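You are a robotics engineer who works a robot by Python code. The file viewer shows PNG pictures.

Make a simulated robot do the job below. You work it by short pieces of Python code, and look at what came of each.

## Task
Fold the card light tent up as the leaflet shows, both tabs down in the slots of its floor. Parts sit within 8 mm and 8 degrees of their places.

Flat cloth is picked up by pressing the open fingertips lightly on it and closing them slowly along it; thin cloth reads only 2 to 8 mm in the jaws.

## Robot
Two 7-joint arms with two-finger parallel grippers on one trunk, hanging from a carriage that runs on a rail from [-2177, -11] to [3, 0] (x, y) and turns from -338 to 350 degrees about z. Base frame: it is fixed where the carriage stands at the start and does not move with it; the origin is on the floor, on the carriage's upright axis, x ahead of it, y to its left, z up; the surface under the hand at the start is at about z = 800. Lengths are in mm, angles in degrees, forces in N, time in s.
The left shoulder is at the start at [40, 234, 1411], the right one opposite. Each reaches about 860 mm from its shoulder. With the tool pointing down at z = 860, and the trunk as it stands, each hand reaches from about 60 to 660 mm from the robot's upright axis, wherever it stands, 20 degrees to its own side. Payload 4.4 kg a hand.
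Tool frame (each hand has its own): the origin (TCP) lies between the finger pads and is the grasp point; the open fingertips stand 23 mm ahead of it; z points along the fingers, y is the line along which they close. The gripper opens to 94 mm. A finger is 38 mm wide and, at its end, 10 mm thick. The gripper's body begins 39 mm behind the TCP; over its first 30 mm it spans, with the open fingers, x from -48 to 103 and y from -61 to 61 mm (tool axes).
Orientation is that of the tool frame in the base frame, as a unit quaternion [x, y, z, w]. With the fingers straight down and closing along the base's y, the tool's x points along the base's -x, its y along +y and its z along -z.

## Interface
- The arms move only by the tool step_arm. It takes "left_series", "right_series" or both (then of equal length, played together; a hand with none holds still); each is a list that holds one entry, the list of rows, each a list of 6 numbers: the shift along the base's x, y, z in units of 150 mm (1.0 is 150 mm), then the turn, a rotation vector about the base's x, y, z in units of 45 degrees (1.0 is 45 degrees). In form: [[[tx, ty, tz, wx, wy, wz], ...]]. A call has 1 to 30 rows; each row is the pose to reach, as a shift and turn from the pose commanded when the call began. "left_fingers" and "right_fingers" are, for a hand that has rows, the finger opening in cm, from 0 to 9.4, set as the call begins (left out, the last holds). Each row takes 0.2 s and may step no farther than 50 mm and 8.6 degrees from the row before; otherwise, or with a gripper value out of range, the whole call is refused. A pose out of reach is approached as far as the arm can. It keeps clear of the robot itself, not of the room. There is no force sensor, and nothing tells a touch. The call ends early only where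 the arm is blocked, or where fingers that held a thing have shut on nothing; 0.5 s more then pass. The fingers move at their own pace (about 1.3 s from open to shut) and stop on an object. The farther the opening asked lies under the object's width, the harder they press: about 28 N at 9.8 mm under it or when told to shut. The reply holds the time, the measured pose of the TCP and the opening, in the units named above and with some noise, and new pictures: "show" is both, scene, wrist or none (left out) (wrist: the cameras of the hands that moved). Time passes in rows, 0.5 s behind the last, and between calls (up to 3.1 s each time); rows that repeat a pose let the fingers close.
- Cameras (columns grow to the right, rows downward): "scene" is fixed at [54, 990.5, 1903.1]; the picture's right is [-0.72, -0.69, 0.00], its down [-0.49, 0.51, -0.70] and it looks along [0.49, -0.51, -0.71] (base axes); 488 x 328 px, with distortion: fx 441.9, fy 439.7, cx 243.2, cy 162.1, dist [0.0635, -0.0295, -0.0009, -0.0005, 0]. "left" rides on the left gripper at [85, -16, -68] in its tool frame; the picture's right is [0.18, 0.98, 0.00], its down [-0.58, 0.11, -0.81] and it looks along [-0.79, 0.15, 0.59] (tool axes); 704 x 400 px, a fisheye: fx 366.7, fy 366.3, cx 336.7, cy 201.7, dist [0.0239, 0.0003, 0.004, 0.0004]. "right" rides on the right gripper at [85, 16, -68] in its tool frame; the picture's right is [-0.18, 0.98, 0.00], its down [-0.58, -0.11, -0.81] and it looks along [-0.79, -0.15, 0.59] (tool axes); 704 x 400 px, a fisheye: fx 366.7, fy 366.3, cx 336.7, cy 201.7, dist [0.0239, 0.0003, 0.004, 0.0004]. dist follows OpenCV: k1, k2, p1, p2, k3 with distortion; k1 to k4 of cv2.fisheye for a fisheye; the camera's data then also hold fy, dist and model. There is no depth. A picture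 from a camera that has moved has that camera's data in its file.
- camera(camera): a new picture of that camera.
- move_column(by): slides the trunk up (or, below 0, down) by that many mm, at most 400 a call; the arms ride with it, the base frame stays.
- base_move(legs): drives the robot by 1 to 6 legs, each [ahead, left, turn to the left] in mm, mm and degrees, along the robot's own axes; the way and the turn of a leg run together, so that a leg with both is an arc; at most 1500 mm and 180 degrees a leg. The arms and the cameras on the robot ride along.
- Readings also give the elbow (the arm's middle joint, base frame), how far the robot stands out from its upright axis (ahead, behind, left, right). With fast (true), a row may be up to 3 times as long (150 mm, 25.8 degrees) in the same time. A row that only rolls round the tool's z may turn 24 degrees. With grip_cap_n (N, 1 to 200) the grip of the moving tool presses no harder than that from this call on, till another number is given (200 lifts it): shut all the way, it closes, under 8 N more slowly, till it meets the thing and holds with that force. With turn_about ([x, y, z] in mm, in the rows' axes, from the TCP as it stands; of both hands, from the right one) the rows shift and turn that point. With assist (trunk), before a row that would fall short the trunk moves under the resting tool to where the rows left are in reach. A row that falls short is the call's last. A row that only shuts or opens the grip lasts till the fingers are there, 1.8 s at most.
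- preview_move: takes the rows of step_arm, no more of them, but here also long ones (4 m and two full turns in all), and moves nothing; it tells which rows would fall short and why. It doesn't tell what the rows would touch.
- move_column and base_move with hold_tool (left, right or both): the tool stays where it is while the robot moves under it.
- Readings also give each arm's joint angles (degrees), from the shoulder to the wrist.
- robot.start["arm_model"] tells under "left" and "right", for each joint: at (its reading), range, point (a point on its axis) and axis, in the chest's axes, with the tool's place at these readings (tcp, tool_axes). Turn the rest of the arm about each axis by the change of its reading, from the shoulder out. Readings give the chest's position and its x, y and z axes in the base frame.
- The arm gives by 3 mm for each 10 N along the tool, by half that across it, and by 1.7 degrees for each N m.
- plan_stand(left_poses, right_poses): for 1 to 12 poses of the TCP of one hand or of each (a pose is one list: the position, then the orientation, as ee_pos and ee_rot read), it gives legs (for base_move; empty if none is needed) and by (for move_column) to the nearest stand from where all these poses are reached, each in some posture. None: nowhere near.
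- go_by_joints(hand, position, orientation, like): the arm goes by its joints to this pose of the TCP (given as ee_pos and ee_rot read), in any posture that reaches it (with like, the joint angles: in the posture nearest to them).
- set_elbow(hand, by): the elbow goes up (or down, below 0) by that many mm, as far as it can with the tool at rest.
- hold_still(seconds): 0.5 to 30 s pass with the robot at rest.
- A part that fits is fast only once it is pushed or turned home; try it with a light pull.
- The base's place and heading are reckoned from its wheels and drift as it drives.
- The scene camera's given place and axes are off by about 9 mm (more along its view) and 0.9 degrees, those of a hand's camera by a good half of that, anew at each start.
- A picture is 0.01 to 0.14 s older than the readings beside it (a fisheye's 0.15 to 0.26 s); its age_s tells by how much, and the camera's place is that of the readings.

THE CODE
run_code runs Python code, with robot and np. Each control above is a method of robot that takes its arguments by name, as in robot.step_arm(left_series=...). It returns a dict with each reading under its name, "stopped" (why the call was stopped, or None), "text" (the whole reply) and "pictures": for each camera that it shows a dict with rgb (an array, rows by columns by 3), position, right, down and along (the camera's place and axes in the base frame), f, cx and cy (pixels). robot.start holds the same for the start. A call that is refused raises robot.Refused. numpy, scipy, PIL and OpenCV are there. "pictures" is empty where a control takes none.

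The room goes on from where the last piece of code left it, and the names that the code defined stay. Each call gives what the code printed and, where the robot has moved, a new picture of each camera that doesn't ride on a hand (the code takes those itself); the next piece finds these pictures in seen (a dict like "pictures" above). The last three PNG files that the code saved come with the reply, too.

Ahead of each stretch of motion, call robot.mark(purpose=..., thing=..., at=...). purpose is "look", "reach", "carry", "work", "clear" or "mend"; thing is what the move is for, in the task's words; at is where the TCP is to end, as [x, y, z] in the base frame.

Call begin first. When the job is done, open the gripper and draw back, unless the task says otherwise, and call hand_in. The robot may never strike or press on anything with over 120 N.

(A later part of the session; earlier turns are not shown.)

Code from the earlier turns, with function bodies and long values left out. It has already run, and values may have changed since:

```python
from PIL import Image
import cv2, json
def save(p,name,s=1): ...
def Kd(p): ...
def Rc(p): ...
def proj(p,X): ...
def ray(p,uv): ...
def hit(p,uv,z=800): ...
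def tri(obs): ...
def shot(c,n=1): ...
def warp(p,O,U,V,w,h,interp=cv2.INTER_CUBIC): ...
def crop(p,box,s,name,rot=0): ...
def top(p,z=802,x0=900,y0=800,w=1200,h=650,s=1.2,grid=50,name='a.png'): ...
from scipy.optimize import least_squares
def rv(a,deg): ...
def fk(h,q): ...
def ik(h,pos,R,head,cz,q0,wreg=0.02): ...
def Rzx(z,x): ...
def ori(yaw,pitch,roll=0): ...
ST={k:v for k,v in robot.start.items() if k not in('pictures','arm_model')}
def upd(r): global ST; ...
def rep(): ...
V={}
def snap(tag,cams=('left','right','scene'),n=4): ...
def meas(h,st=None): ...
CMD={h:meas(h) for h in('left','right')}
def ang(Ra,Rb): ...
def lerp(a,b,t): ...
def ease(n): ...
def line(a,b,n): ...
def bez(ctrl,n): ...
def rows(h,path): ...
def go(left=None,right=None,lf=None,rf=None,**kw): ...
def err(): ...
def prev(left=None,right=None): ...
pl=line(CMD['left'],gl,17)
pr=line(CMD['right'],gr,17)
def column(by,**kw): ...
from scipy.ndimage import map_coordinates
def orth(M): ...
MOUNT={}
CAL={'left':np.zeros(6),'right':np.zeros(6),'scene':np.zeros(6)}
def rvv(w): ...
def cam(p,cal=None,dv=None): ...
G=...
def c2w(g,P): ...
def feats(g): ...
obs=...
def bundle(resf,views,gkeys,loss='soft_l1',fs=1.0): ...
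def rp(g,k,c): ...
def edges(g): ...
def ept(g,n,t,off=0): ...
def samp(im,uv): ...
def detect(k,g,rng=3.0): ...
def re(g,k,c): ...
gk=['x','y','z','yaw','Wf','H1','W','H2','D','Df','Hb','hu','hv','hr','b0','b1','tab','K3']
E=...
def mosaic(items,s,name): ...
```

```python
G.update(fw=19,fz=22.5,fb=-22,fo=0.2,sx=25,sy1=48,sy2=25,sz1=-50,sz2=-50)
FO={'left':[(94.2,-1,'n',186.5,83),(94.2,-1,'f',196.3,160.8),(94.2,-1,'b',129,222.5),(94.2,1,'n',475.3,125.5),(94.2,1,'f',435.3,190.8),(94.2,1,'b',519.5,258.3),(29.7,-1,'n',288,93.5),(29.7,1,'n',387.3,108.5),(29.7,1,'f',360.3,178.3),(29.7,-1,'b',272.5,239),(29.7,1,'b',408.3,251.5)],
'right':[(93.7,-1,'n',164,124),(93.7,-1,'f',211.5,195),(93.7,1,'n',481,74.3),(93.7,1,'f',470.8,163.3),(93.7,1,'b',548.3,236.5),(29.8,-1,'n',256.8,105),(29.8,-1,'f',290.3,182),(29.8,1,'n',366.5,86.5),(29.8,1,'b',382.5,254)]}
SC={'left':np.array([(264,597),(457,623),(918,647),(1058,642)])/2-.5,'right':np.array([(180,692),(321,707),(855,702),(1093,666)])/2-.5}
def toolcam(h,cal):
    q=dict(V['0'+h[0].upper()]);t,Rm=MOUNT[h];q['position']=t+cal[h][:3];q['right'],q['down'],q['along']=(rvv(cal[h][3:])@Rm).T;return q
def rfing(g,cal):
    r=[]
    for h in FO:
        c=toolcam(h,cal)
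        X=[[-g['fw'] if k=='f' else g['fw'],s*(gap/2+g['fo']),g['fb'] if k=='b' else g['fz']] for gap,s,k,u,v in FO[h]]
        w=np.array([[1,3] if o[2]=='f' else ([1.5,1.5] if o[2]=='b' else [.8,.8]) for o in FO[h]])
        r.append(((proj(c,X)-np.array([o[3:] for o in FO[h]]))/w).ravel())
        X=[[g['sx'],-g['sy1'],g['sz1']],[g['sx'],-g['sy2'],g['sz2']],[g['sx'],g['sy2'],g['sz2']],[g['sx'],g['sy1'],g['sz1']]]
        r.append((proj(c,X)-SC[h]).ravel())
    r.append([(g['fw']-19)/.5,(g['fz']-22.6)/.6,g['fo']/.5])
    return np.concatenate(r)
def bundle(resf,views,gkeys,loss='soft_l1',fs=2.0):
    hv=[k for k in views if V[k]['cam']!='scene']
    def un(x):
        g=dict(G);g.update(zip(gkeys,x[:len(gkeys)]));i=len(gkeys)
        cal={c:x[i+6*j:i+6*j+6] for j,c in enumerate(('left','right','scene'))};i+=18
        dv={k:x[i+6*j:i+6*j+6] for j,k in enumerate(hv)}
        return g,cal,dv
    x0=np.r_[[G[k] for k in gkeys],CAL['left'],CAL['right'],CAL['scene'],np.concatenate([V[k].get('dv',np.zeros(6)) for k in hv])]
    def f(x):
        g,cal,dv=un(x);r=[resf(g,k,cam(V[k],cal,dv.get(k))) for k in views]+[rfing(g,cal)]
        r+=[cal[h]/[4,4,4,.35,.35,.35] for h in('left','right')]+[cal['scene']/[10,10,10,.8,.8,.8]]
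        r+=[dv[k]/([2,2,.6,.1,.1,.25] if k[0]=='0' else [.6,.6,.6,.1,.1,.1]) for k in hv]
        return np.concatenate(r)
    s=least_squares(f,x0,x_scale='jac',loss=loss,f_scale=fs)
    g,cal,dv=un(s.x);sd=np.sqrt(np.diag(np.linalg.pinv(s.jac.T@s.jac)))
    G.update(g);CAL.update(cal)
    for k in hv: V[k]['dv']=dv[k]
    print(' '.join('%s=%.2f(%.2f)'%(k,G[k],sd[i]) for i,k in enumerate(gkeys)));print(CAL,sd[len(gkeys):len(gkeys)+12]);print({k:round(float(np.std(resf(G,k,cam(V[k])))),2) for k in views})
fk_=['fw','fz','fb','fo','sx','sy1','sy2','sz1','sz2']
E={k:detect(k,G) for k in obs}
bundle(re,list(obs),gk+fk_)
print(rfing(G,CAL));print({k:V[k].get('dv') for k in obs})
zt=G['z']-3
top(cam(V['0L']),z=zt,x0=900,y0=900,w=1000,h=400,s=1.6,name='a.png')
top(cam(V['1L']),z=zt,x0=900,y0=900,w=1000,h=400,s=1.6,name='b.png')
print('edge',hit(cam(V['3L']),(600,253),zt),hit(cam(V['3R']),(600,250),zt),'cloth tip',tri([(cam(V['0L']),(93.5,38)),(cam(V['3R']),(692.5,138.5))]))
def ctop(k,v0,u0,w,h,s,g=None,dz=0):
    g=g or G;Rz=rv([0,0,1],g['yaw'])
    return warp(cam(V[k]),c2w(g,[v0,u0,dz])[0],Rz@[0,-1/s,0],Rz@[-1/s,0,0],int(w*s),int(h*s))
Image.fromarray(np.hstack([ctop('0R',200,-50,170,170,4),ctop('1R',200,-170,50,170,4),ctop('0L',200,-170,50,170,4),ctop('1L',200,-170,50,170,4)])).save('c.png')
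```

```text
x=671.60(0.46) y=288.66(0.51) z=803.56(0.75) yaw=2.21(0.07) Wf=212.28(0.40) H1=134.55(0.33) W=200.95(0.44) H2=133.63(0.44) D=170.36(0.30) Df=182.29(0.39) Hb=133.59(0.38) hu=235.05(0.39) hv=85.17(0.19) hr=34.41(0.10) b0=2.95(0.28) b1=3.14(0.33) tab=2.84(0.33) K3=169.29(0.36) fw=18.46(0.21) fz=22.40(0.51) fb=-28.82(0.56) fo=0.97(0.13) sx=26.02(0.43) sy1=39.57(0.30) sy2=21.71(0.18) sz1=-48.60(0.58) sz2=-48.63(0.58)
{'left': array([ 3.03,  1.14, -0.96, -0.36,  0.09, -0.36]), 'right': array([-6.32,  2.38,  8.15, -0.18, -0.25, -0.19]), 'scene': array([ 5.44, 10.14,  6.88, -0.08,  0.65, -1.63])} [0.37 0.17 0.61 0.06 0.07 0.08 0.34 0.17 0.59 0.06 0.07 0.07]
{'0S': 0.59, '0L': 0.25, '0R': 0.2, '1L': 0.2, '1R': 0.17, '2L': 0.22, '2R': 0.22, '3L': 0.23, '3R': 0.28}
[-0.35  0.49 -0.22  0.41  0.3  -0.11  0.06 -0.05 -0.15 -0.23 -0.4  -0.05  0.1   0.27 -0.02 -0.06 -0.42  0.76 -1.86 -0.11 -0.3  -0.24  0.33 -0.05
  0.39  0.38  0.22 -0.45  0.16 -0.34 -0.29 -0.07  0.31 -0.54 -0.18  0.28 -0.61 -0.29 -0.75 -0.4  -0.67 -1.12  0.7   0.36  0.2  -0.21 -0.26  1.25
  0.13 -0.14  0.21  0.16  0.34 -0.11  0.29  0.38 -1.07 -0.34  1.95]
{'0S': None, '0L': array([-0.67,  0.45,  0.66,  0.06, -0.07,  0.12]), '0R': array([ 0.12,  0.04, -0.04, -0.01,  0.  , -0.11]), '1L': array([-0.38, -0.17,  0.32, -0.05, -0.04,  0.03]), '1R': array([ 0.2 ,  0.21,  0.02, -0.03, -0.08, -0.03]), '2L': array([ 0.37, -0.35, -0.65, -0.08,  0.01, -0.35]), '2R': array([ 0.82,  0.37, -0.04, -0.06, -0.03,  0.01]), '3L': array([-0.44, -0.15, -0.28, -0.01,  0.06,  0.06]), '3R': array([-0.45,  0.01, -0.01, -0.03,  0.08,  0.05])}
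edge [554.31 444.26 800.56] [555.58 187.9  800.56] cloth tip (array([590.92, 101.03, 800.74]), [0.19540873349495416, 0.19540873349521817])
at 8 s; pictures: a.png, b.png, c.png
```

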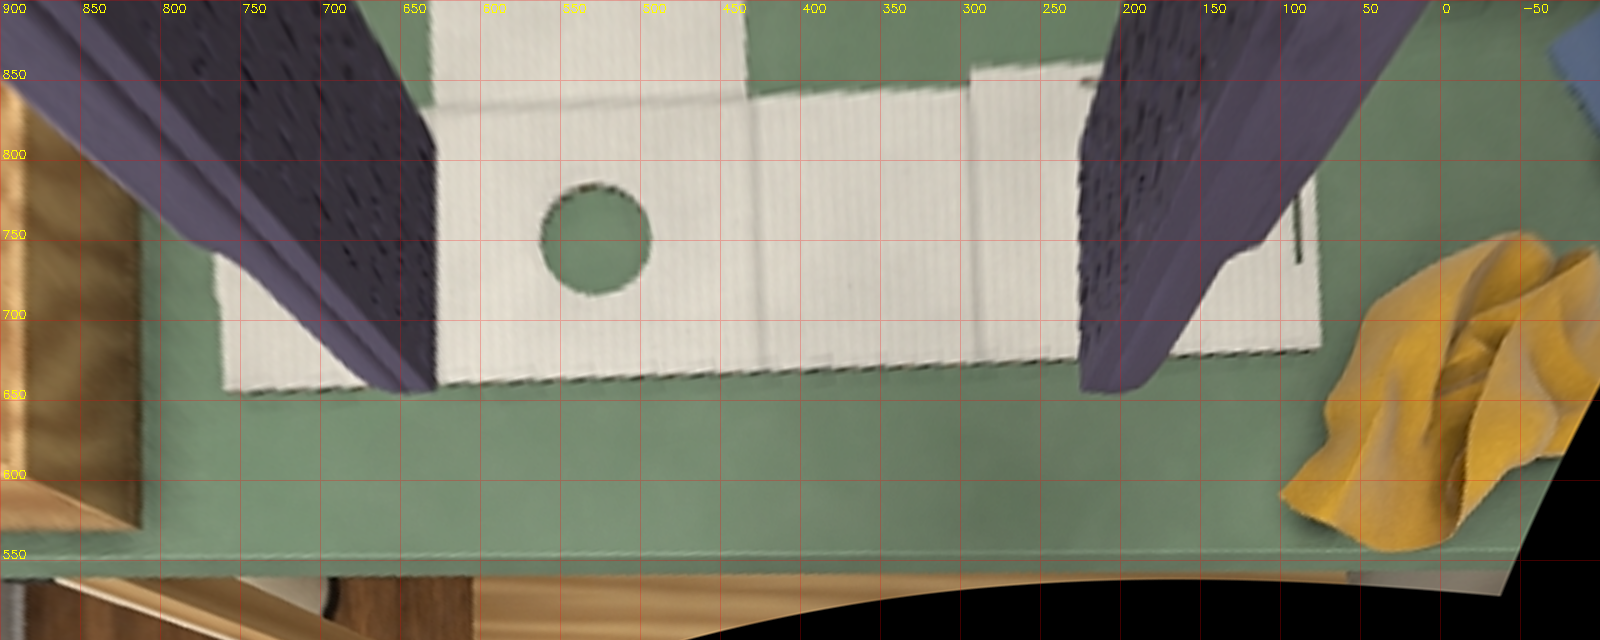

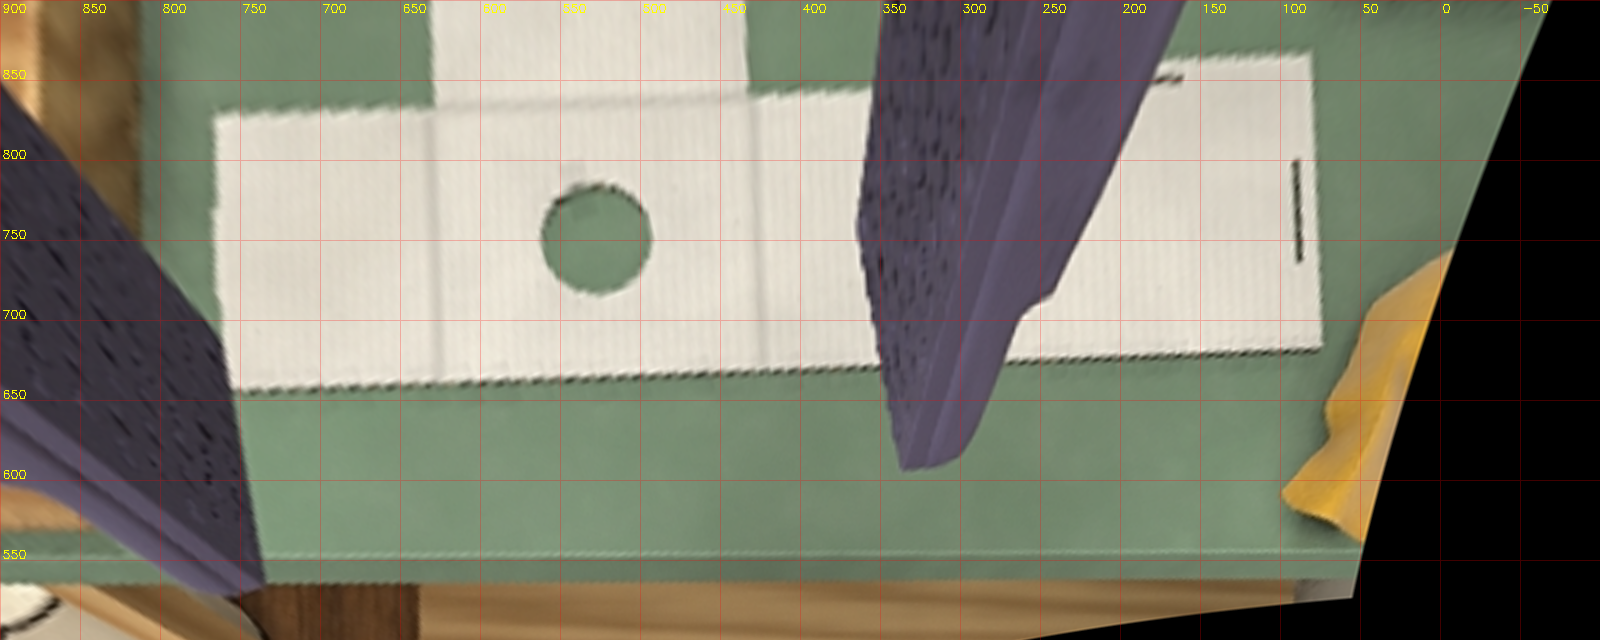

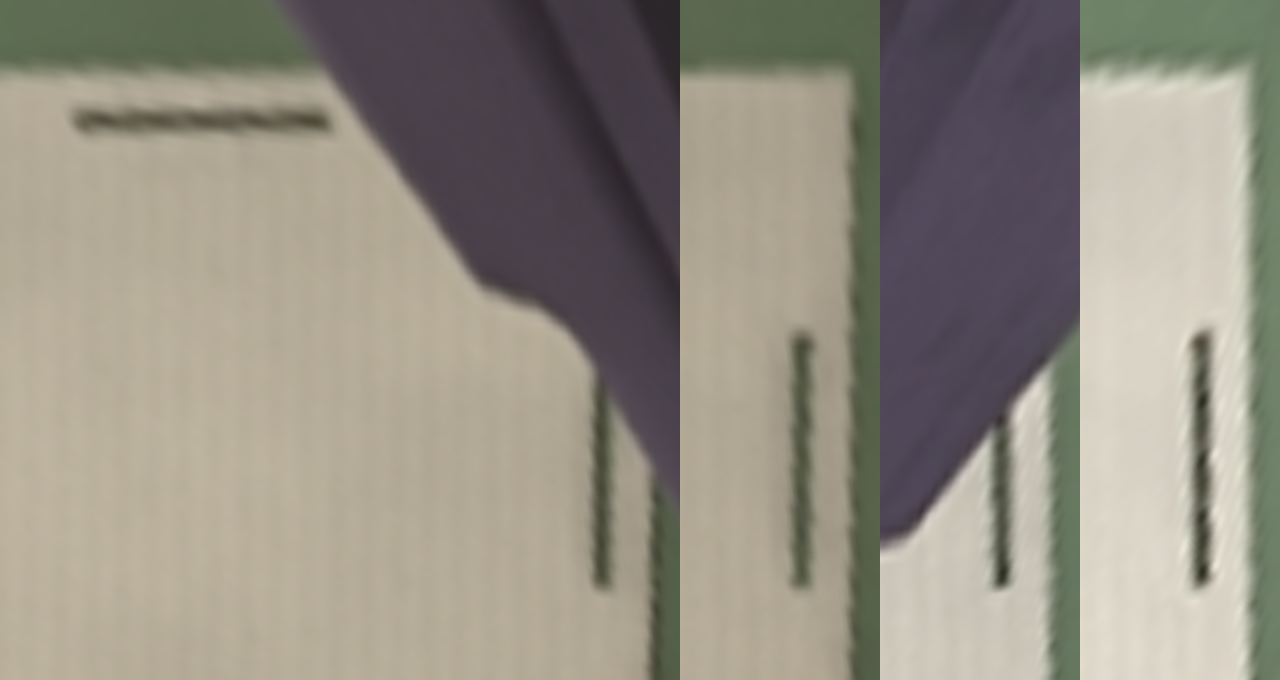

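```python
G0=dict(G)
gl=(np.array([735,440,834.5]),ori(15,45));gr=(np.array([738,170,833.7]),ori(25,45))
pl=bez([CMD['left'],(gl[0]+[0,0,35],gl[1]),(gl[0]+[0,0,8],gl[1]),gl],9);pr=bez([CMD['right'],(gr[0]+[0,0,35],gr[1]),(gr[0]+[0,0,8],gr[1]),gr],9)
prev(pl,pr)
for h,g in(('left',gl),('right',gr)): print(ik(h,*g,10.1,1210,np.array(ST[h+'_joint angles'])))
print('cloth',tri([(cam(V['0R']),(468,70)),(cam(V['1R']),(346,70))]),tri([(cam(V['0R']),(421,33)),(cam(V['1R']),(304,24))]))
```

```text
every row is in reach
(array([ 58.5 ,   6.79, -10.59,  20.75,   9.99, -33.97,  93.9 ]), np.float64(0.07441482767119065))
(array([ 64.5 , -14.15, -71.83,  13.68,  39.97, -28.94, -62.16]), np.float64(0.5503218311050617))
cloth (array([666.12, -27.23, 860.46]), [0.016955968907154773, 0.01695596890727293]) (array([634.56, -67.22, 830.23]), [2.52068671567495, 2.5206867156749873])
at 8 s; pictures: scene
```

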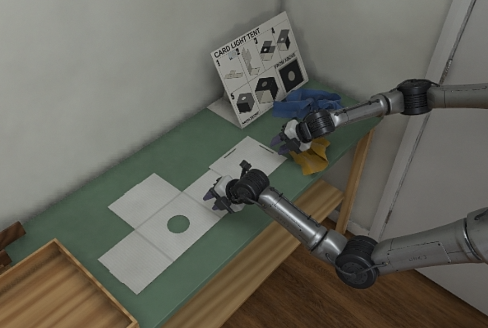

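```python
robot.mark(purpose='reach',thing='card light tent',at=[735,440,834])
column(-45)
pl=bez([CMD['left'],(gl[0]+[0,0,25],gl[1]),(gl[0]+[0,0,6],gl[1]),gl],7);pr=bez([CMD['right'],(gr[0]+[0,0,25],gr[1]),(gr[0]+[0,0,6],gr[1]),gr],7)
go(pl,pr);snap('4')
def both(t,name='a.png'): Image.fromarray(np.vstack([V[t+'L']['rgb'],V[t+'R']['rgb']])).resize((1056,1200),Image.LANCZOS).save(name)
both('4')
```

```text
left at [664.2 441.  868.8] d [-0.8  1.  -1.2] dr [-0.25  0.03  0.02] gap 29.7 q [40.5, 13.2, -8.3, 69.7, 10.3, -64.2, 98.4] elb [240.0, 363.8, 908.2]
right at [674.5 129.8 866.2] d [-0.5 -0.2  1.2] dr [ 0.17 -0.07 -0.2 ] gap 29.8 q [62.3, 11.3, -75.1, 71.4, 27.2, -57.6, -37.3] elb [418.5, -206.5, 995.5]
stopped None chest [0.3, -0.0, 1167.2] t 9.4
left at [736.1 442.1 836.3] d [1.1 2.1 1.8] dr [-0.13 -0.14 -0.2 ] gap 29.3 q [55.5, 8.0, -9.4, 35.1, 9.0, -45.2, 94.9] elb [307.7, 342.9, 981.6]
right at [738.6 171.  836. ] d [0.6 1.  2.3] dr [ 0.3  -0.26  0.03] gap 29.2 q [65.5, -4.7, -73.9, 35.6, 34.4, -40.9, -51.0] elb [406.9, -102.3, 1020.7]
stopped None chest [0.5, 0.2, 1167.3] t 11.0
at 11 s; pictures: scene, a.png
```

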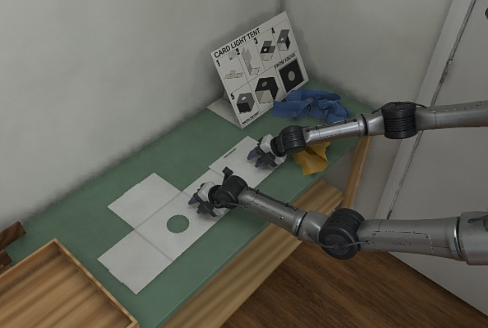

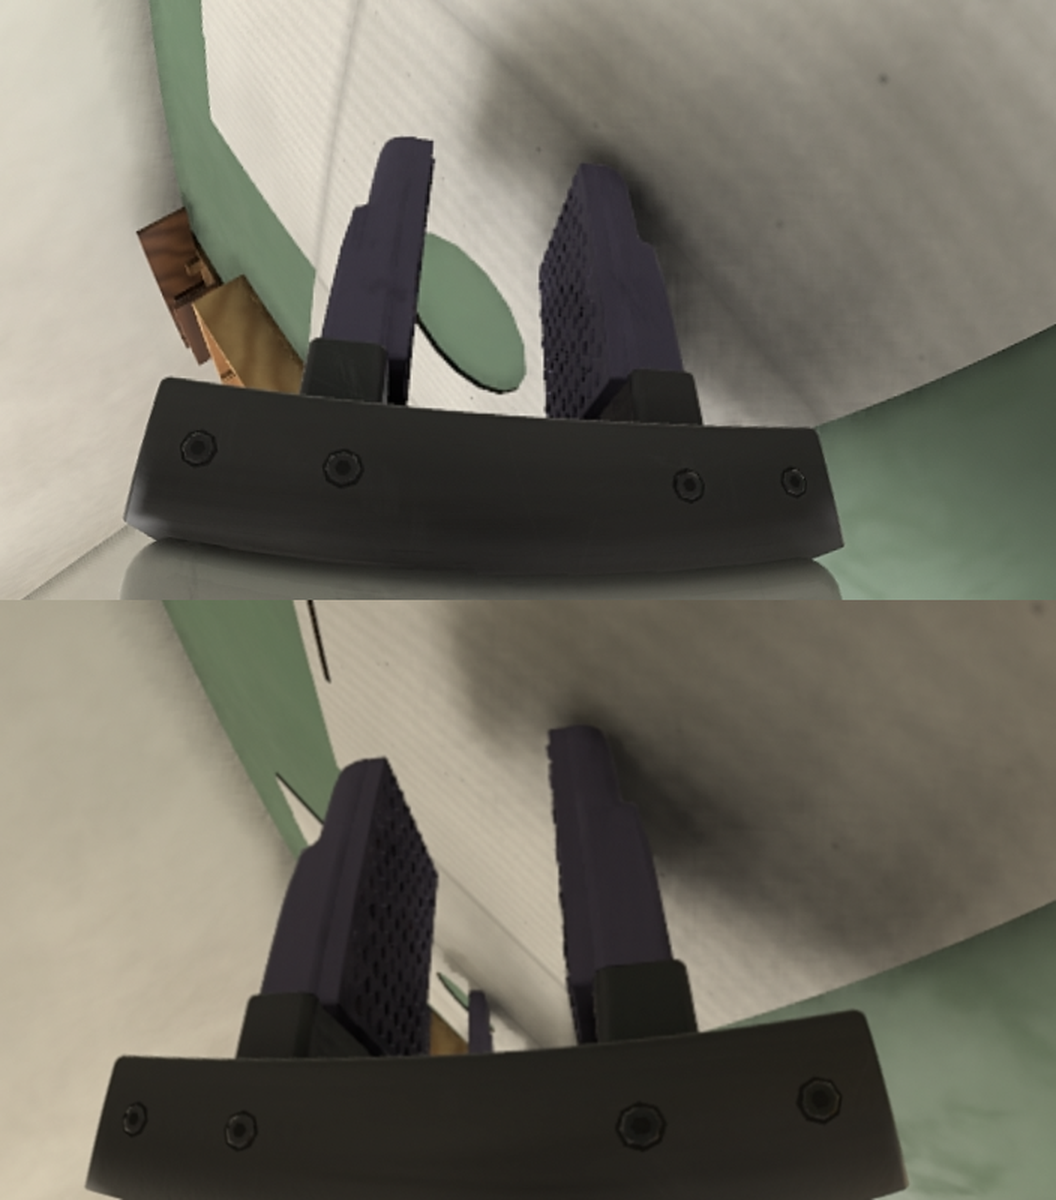

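```python
robot.mark(purpose='work',thing='card light tent',at=[569,477,834])
def sh(P,d): return (P[0]+np.array(d,float),P[1])
a,b=CMD['left'],CMD['right']
go(bez([a,sh(a,[-25,28,-.5]),sh(a,[-65,35,-.5])],7),bez([b,sh(b,[-25,28,-.5]),sh(b,[-65,35,-.5])],7));snap('5');both('5')
top(cam(V['5S']),x0=1020,y0=900,w=1000,h=550,s=1.2,name='b.png')
```

```text
left at [672.2 475.9 836.9] d [2.2 0.9 2.9] dr [-0.29 -0.26  0.  ] gap 29.0 q [42.1, 14.8, -7.7, 59.9, 13.6, -56.0, 94.5] elb [243.9, 372.3, 916.2]
right at [674.4 204.3 837.1] d [ 1.4 -0.7  3.9] dr [ 0.33 -0.3  -0.24] gap 29.5 q [61.9, -1.9, -75.8, 53.4, 24.4, -51.8, -37.6] elb [399.1, -121.3, 995.9]
stopped None chest [1.1, -0.0, 1165.3] t 12.9
at 13 s; pictures: scene, a.png, b.png
```

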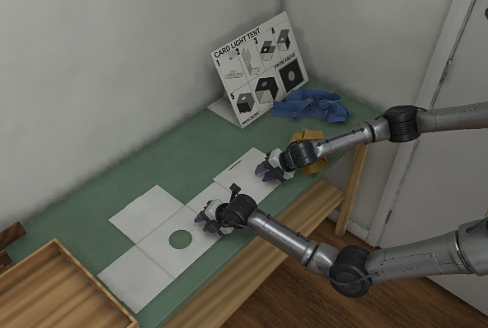

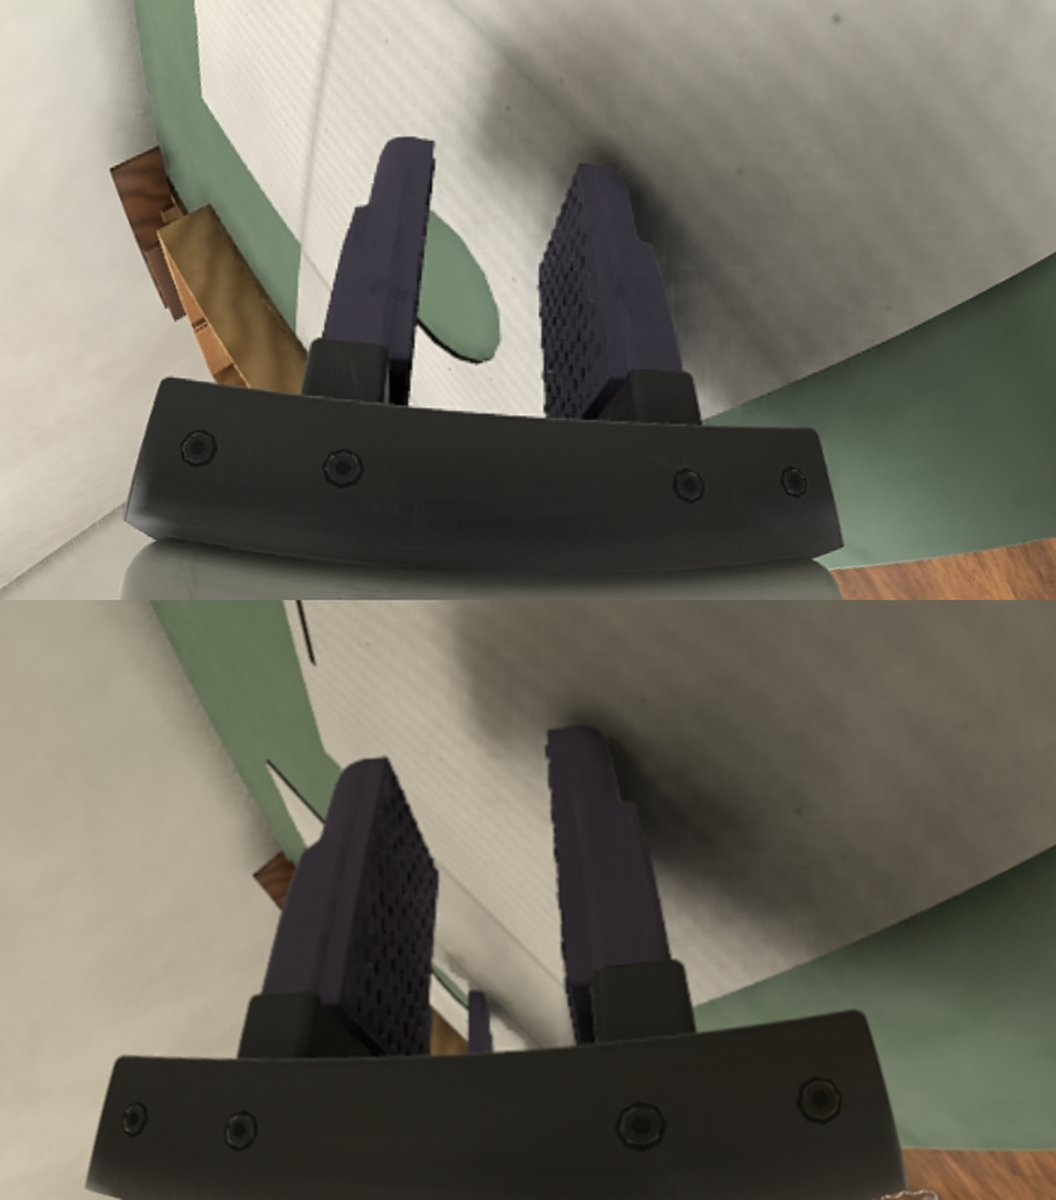

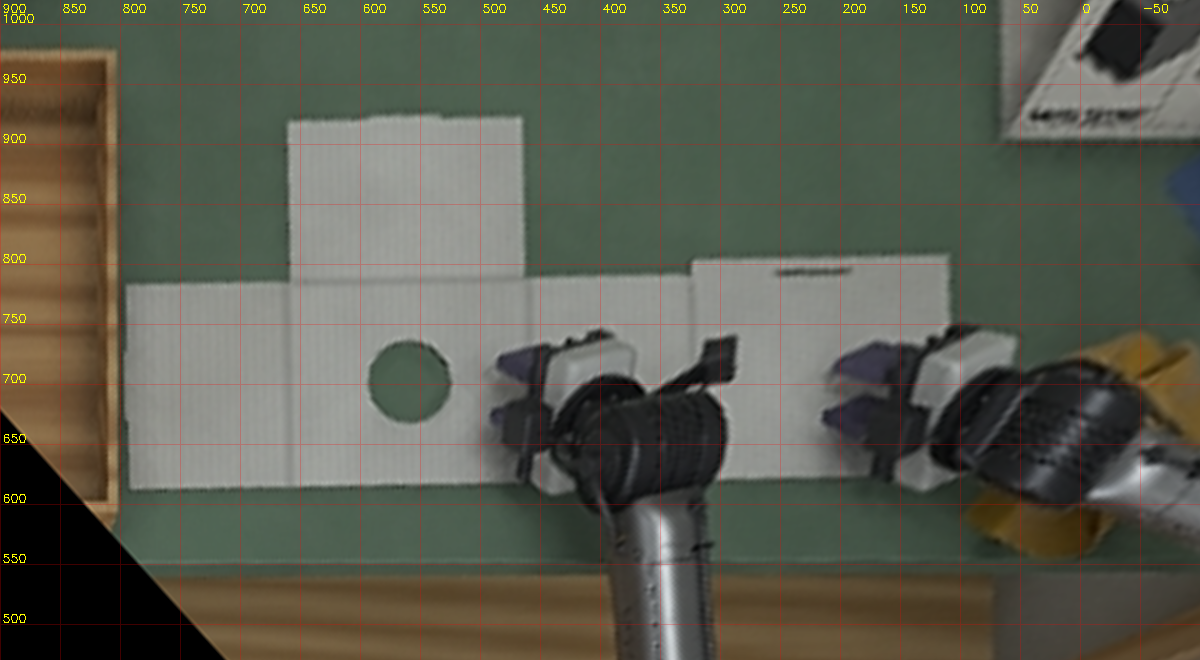

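```python
def fitflat(views,x0,free=('x','y','yaw'),rngs=(8,4,3)):
    global E
    g=dict(G);g.update(x0)
    for rng in rngs:
        for k in views: E[k]=detect(k,g,3 if k[-1]=='S' else rng)
        vs=[k for k in views if E[k]]
        def f(x):
            gg=dict(g);gg.update(zip(free,x));return np.concatenate([re(gg,k,cam(V[k])) for k in vs])
        s=least_squares(f,[g[k] for k in free],loss='soft_l1');g.update(zip(free,s.x))
    print(views,{k:round(float(g[k]),2) for k in free},'rms',s.fun.std().round(2),len(s.fun));return g
g5=fitflat(['5S'],dict(x=620,y=322,yaw=1))
a,b=CMD['left'],CMD['right']
go(line(a,sh(a,[-60,1,-1.2]),12),line(b,sh(b,[-60,1,-.3]),12));snap('6');both('6')
top(cam(V['6S']),x0=1020,y0=900,w=1000,h=550,s=1.2,name='b.png')
```

```text
['5S'] {'x': 620.18, 'y': 323.18, 'yaw': 1.03} rms 0.3 268
left at [614.8 476.6 836.8] d [4.8 0.6 4. ] dr [-0.21 -0.59 -0.08] gap 28.7 q [31.4, 17.7, -5.0, 77.4, 14.4, -62.6, 96.0] elb [188.8, 387.0, 877.3]
right at [614.6 207.  837.1] d [1.6 1.  4.2] dr [ 0.02 -0.59 -0.2 ] gap 29.0 q [58.9, 2.1, -78.4, 69.3, 18.8, -61.1, -28.9] elb [397.2, -149.8, 979.4]
stopped None chest [1.3, 0.3, 1165.6] t 15.6
at 16 s; pictures: scene, a.png, b.png
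```

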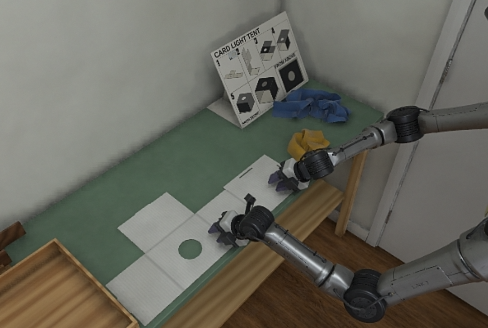

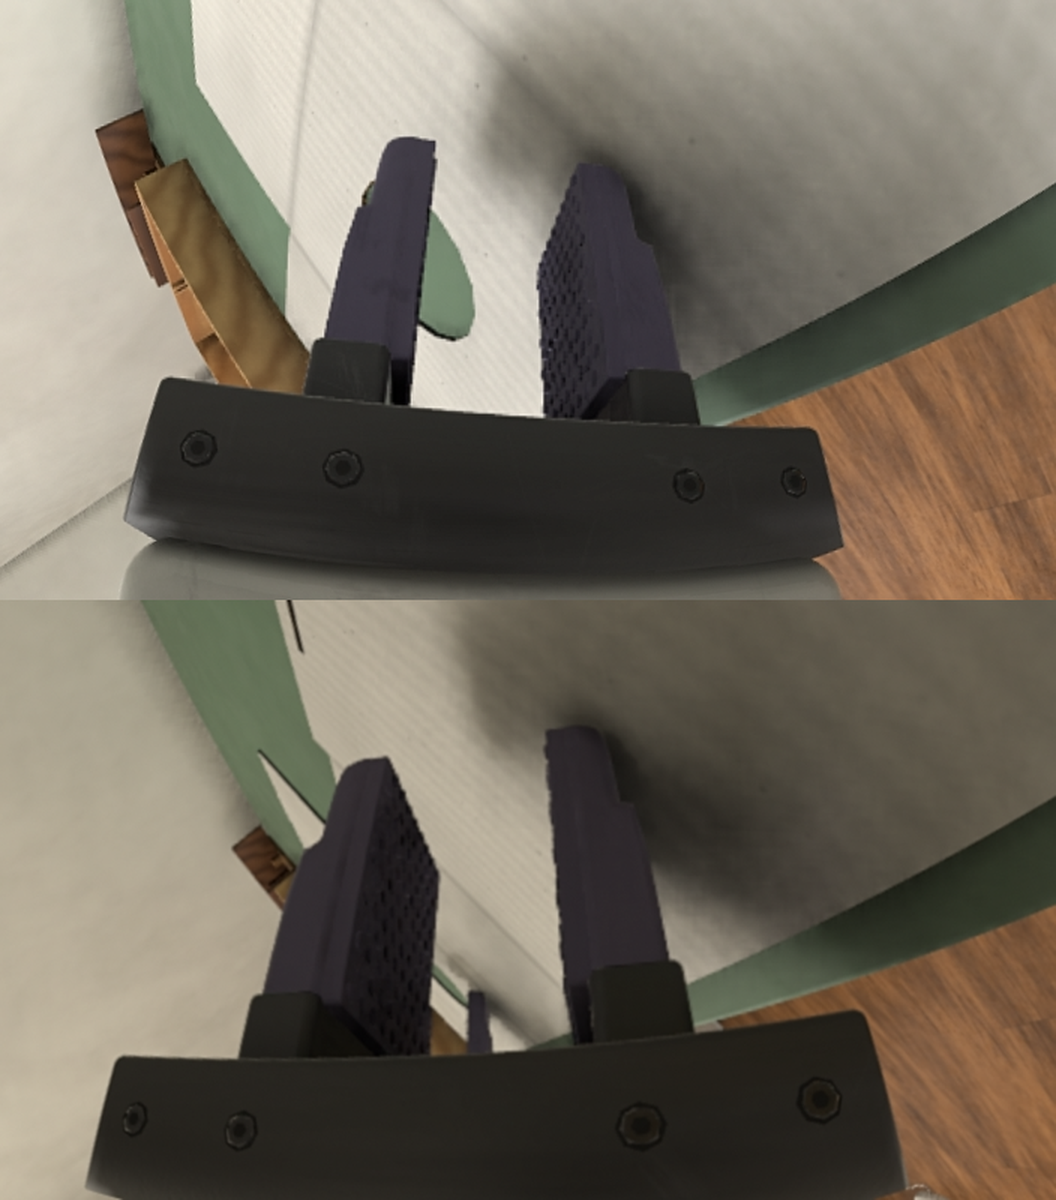

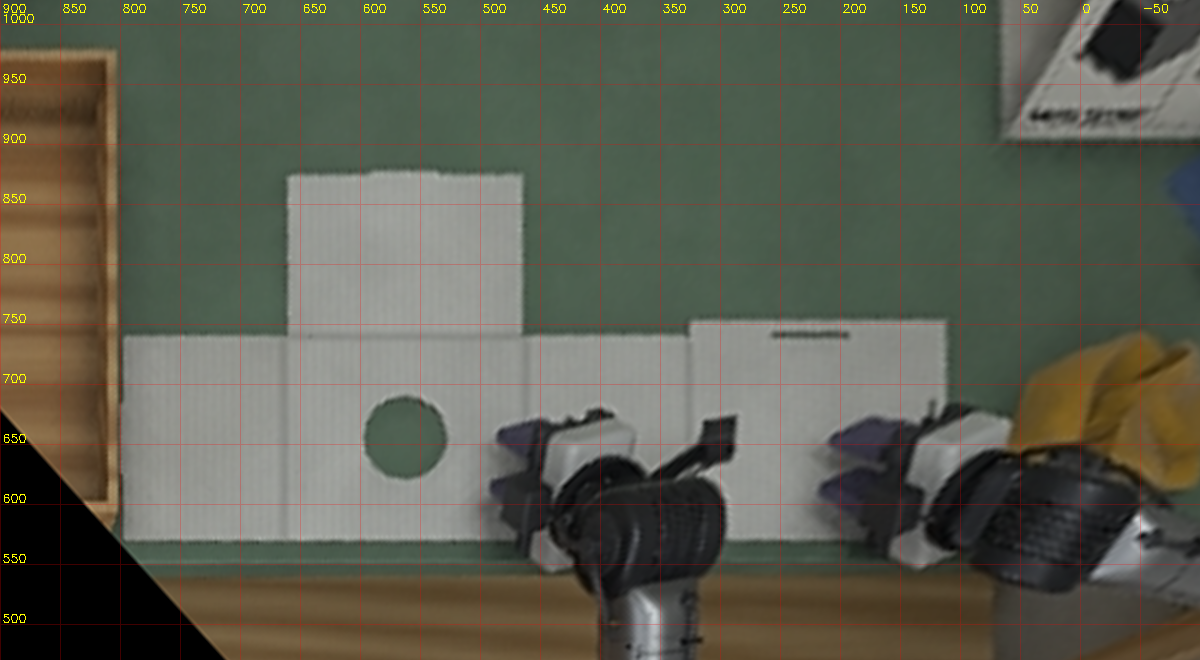

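```python
a,b=CMD['left'],CMD['right']
robot.mark(purpose='work',thing='card light tent',at=[560,475,836])
go(line(a,sh(a,[-55,-1,0]),11),line(b,sh(b,[-55,-1,0]),11));snap('7');both('7')
top(cam(V['7S']),x0=1020,y0=900,w=1000,h=550,s=1.2,name='b.png')
g7=fitflat(['7S'],dict(x=523,y=325,yaw=-.5))
```

```text
left at [558.4 475.9 835.9] d [3.4 0.9 3.1] dr [-0.13 -0.65 -0.05] gap 28.7 q [22.8, 20.6, -2.9, 90.1, 16.1, -66.8, 97.9] elb [138.8, 396.0, 855.5]
right at [559.3 206.9 835.2] d [1.3 1.9 2.3] dr [ 0.17 -0.55 -0.14] gap 28.7 q [55.8, 4.0, -79.5, 80.7, 14.5, -69.0, -24.1] elb [389.6, -162.4, 960.3]
stopped None chest [2.5, 1.0, 1166.0] t 18.2
['7S'] {'x': 520.53, 'y': 330.59, 'yaw': 0.56} rms 0.47 226
at 18 s; pictures: scene, a.png, b.png
```

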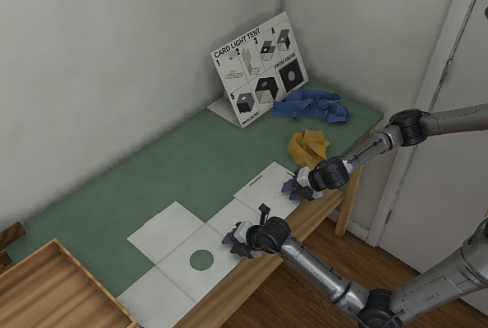

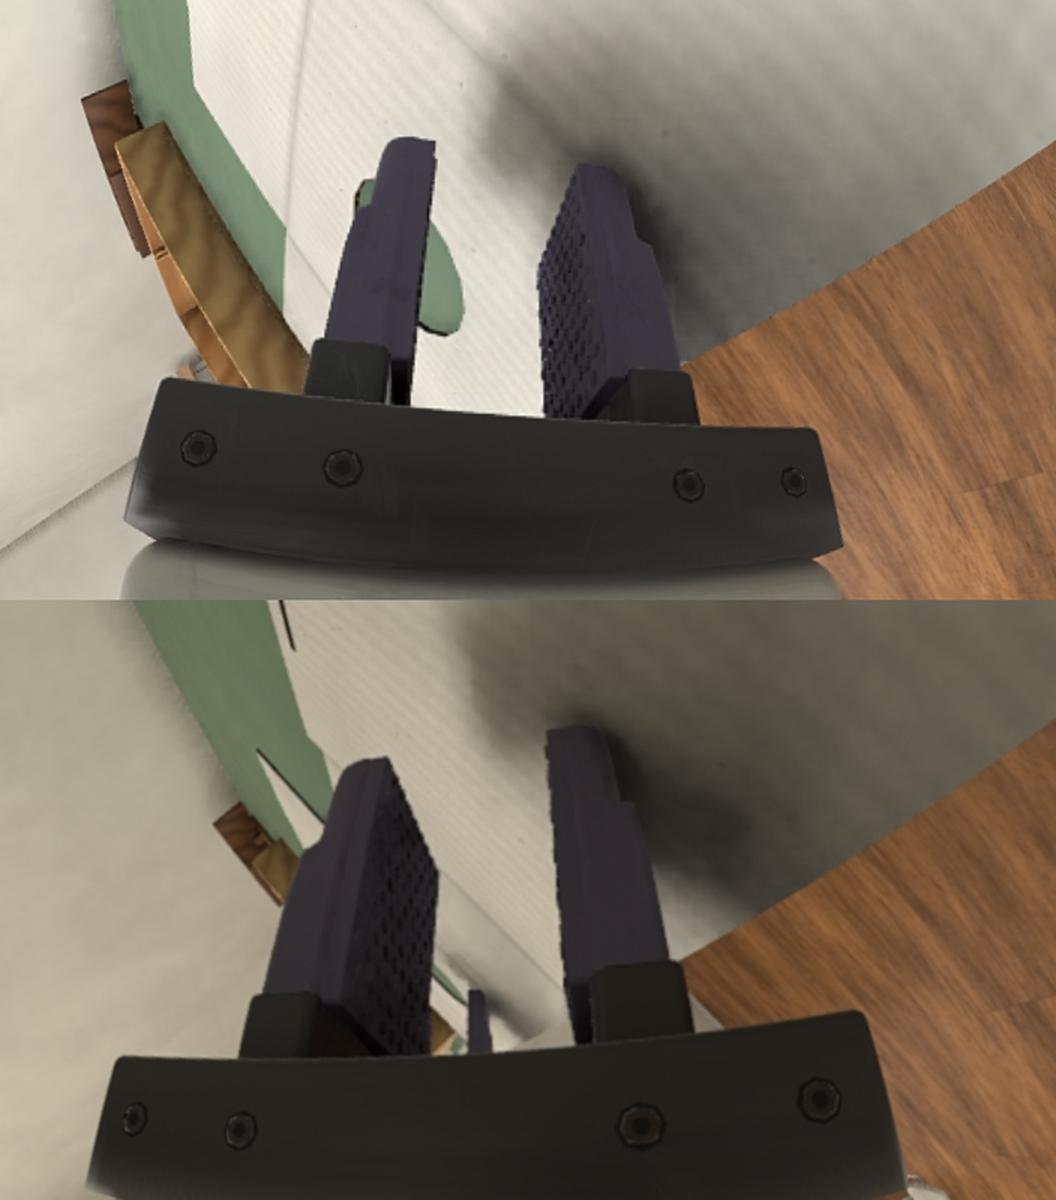

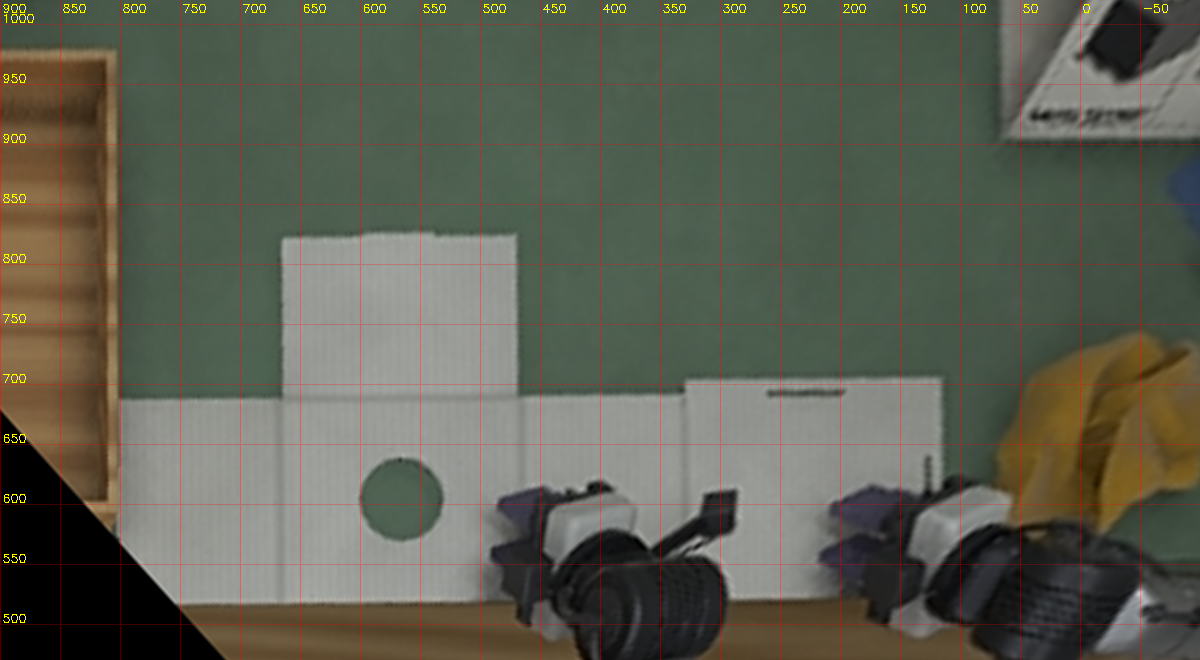

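```python
def boxpts(x,y,z,n=7):
    g=np.array(np.meshgrid(np.linspace(*x,n),np.linspace(*y,n),np.linspace(*z,n))).reshape(3,-1).T;return g
def handpts(gap):
    f=[boxpts((-19,19),(s*gap/2,s*(gap/2+10)),(5,23)) for s in(-1,1)]+[boxpts((-19,19),(s*gap/2,s*(gap/2+15)),(-39,5)) for s in(-1,1)]
    return np.vstack(f),np.vstack([boxpts((-48,48),(-61,61),(-100,-39),11),boxpts((48,105),(-38,38),(-92,-45))])
def dbox(P,lo,hi):
    d=np.maximum(np.array(lo)-P,P-np.array(hi));return (np.linalg.norm(np.maximum(d,0),axis=1)+np.minimum(d.max(1),0)).min()
def W(P,pose): return P@pose[1].T+pose[0]
a,b=CMD['left'],CMD['right']
gl=(np.array([478,545,801.7]),ori(0.5,0));gr=(np.array([478,136,801.2]),ori(20,0))
def swing(a,g): return bez([a,sh(a,[0,0,36]),(np.array([470,g[0][1],868.]),lerp(a,g,.5)[1]),(g[0]+[-14,0,22],lerp(a,g,.9)[1]),g],12)
pl=swing(a,gl);pr=swing(b,gr)
F,B=handpts(30)
for pth in(pl,pr): print(np.array([[dbox(W(Q,p),[518,100,800],[900,800,803.3]) for p in pth] for Q in(F,B)]))
prev(pl,pr)
```

```text
[[ 2.36  9.56 15.42 18.61 18.76 18.08 19.97 22.47 23.   22.16 21.47 21.45]
 [28.68 36.3  45.21 55.07 63.78 71.67 78.82 82.42 83.74 82.99 80.92 78.58]]
[[ 2.47  9.7  15.6  18.83 18.81 15.88 15.71 17.86 18.34 17.52 17.42 17.54]
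 [21.08 27.9  34.52 41.71 50.04 57.71 64.13 68.19 69.68 68.82 66.63 64.28]]
every row is in reach
at 18 s; pictures: scene
```

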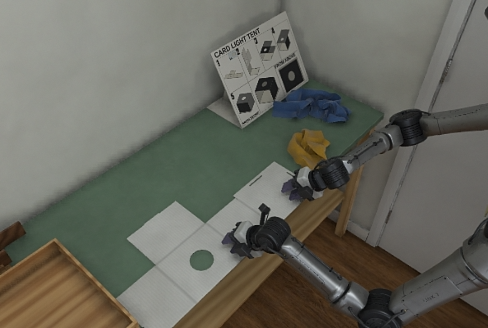

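```python
robot.mark(purpose='reach',thing='card light tent: roof and floor',at=[526,545,802])
go(pl,pr);snap('8');both('8')
g8=fitflat(['8S'],g7)
fitflat(['7L'],g7,rngs=(12,5,3));fitflat(['7R'],g7,rngs=(12,5,3))
top(cam(V['8S']),x0=1020,y0=900,w=1000,h=550,s=1.2,name='b.png')
```

```text
left at [478.3 546.8 800.5] d [ 0.3  1.8 -1.2] dr [-0.17  0.06 -0.1 ] gap 29.9 q [11.7, 52.9, -34.3, 80.9, 63.4, 21.5, 81.9] elb [19.9, 531.7, 938.6]
right at [478.3 136.3 801.6] d [0.3 0.3 0.4] dr [0.23 0.04 0.15] gap 29.8 q [41.1, 13.5, -92.8, 91.7, -51.7, -74.6, 11.3] elb [330.7, -237.7, 881.0]
stopped None chest [1.6, 1.0, 1164.7] t 21.0
['8S'] {'x': 518.34, 'y': 330.74, 'yaw': 0.64} rms 0.64 259
['7L'] {'x': 518.76, 'y': 329.57, 'yaw': 0.43} rms 0.54 87
['7R'] {'x': 517.22, 'y': 326.93, 'yaw': 0.43} rms 0.27 55
at 21 s; pictures: scene, a.png, b.png
```

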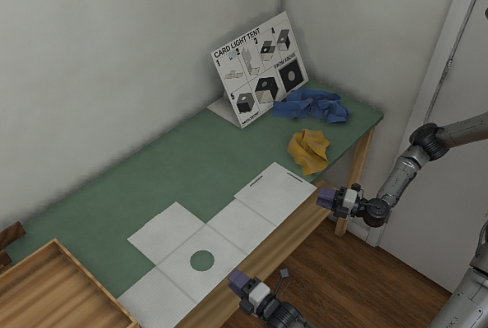

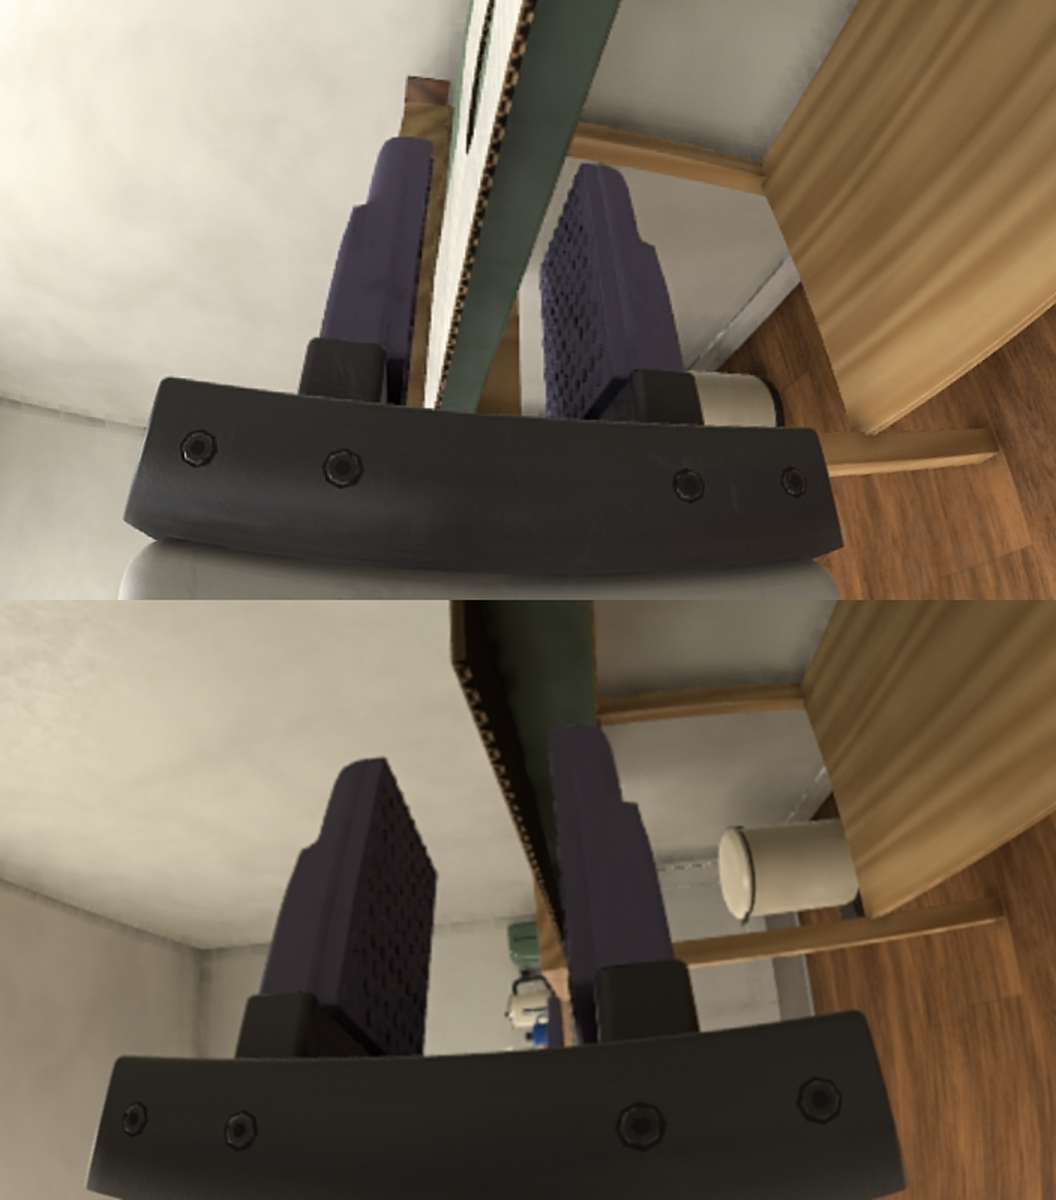

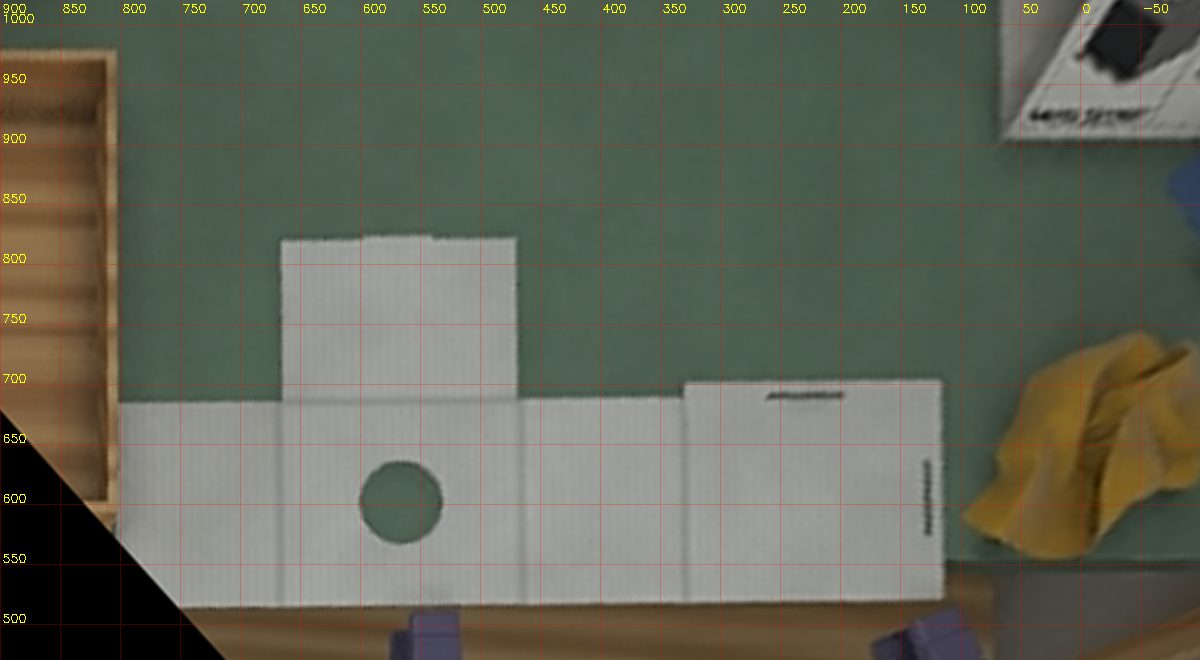

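```python
g8=dict(G);g8.update(x=516.5,y=329.5,yaw=0.5)
def front(k,g,u0,w,z0,h,s,v=0):
    Rz=rv([0,0,1],g['yaw']);O=c2w(g,[v,u0,0])[0];O[2]=z0
    im=warp(cam(V[k]),O,Rz@[0,-1/s,0],[0,0,-1/s],int(w*s),int(h*s));im=(255*(im/255)**.6).astype(np.uint8)
    for z in range(int(z0),int(z0-h),-1):
        cv2.line(im,(0,int((z0-z)*s)),(20 if z%5 else 50,int((z0-z)*s)),(255,0,0),1)
        if z%5==0: cv2.putText(im,str(z),(52,int((z0-z)*s)+4),0,.45,(255,0,0),1);cv2.line(im,(im.shape[1]-40,int((z0-z)*s)),(im.shape[1],int((z0-z)*s)),(255,0,0),1)
    for u in range(int(u0),int(u0-w),-10): cv2.line(im,(int((u0-u)*s),0),(int((u0-u)*s),80),(255,0,0),1);cv2.putText(im,str(u),(int((u0-u)*s),30),0,.45,(255,0,0),1)
    return im
Image.fromarray(np.vstack([front('8L',g8,280,110,815,35,12),front('8R',g8,-115,110,815,35,12)])).save('a.png')
for k,uv in(('6L',(600,232.5)),('6R',(600,232)),('5L',(650,366)),('5R',(660,366))): print(k,hit(cam(V[k]),uv,800.3))
```

```text
6L [554.67 432.06 800.3 ]
6R [555.86 178.09 800.3 ]
5L [553.54 440.43 800.3 ]
5R [554.3  191.66 800.3 ]
at 21 s; pictures: a.png
```

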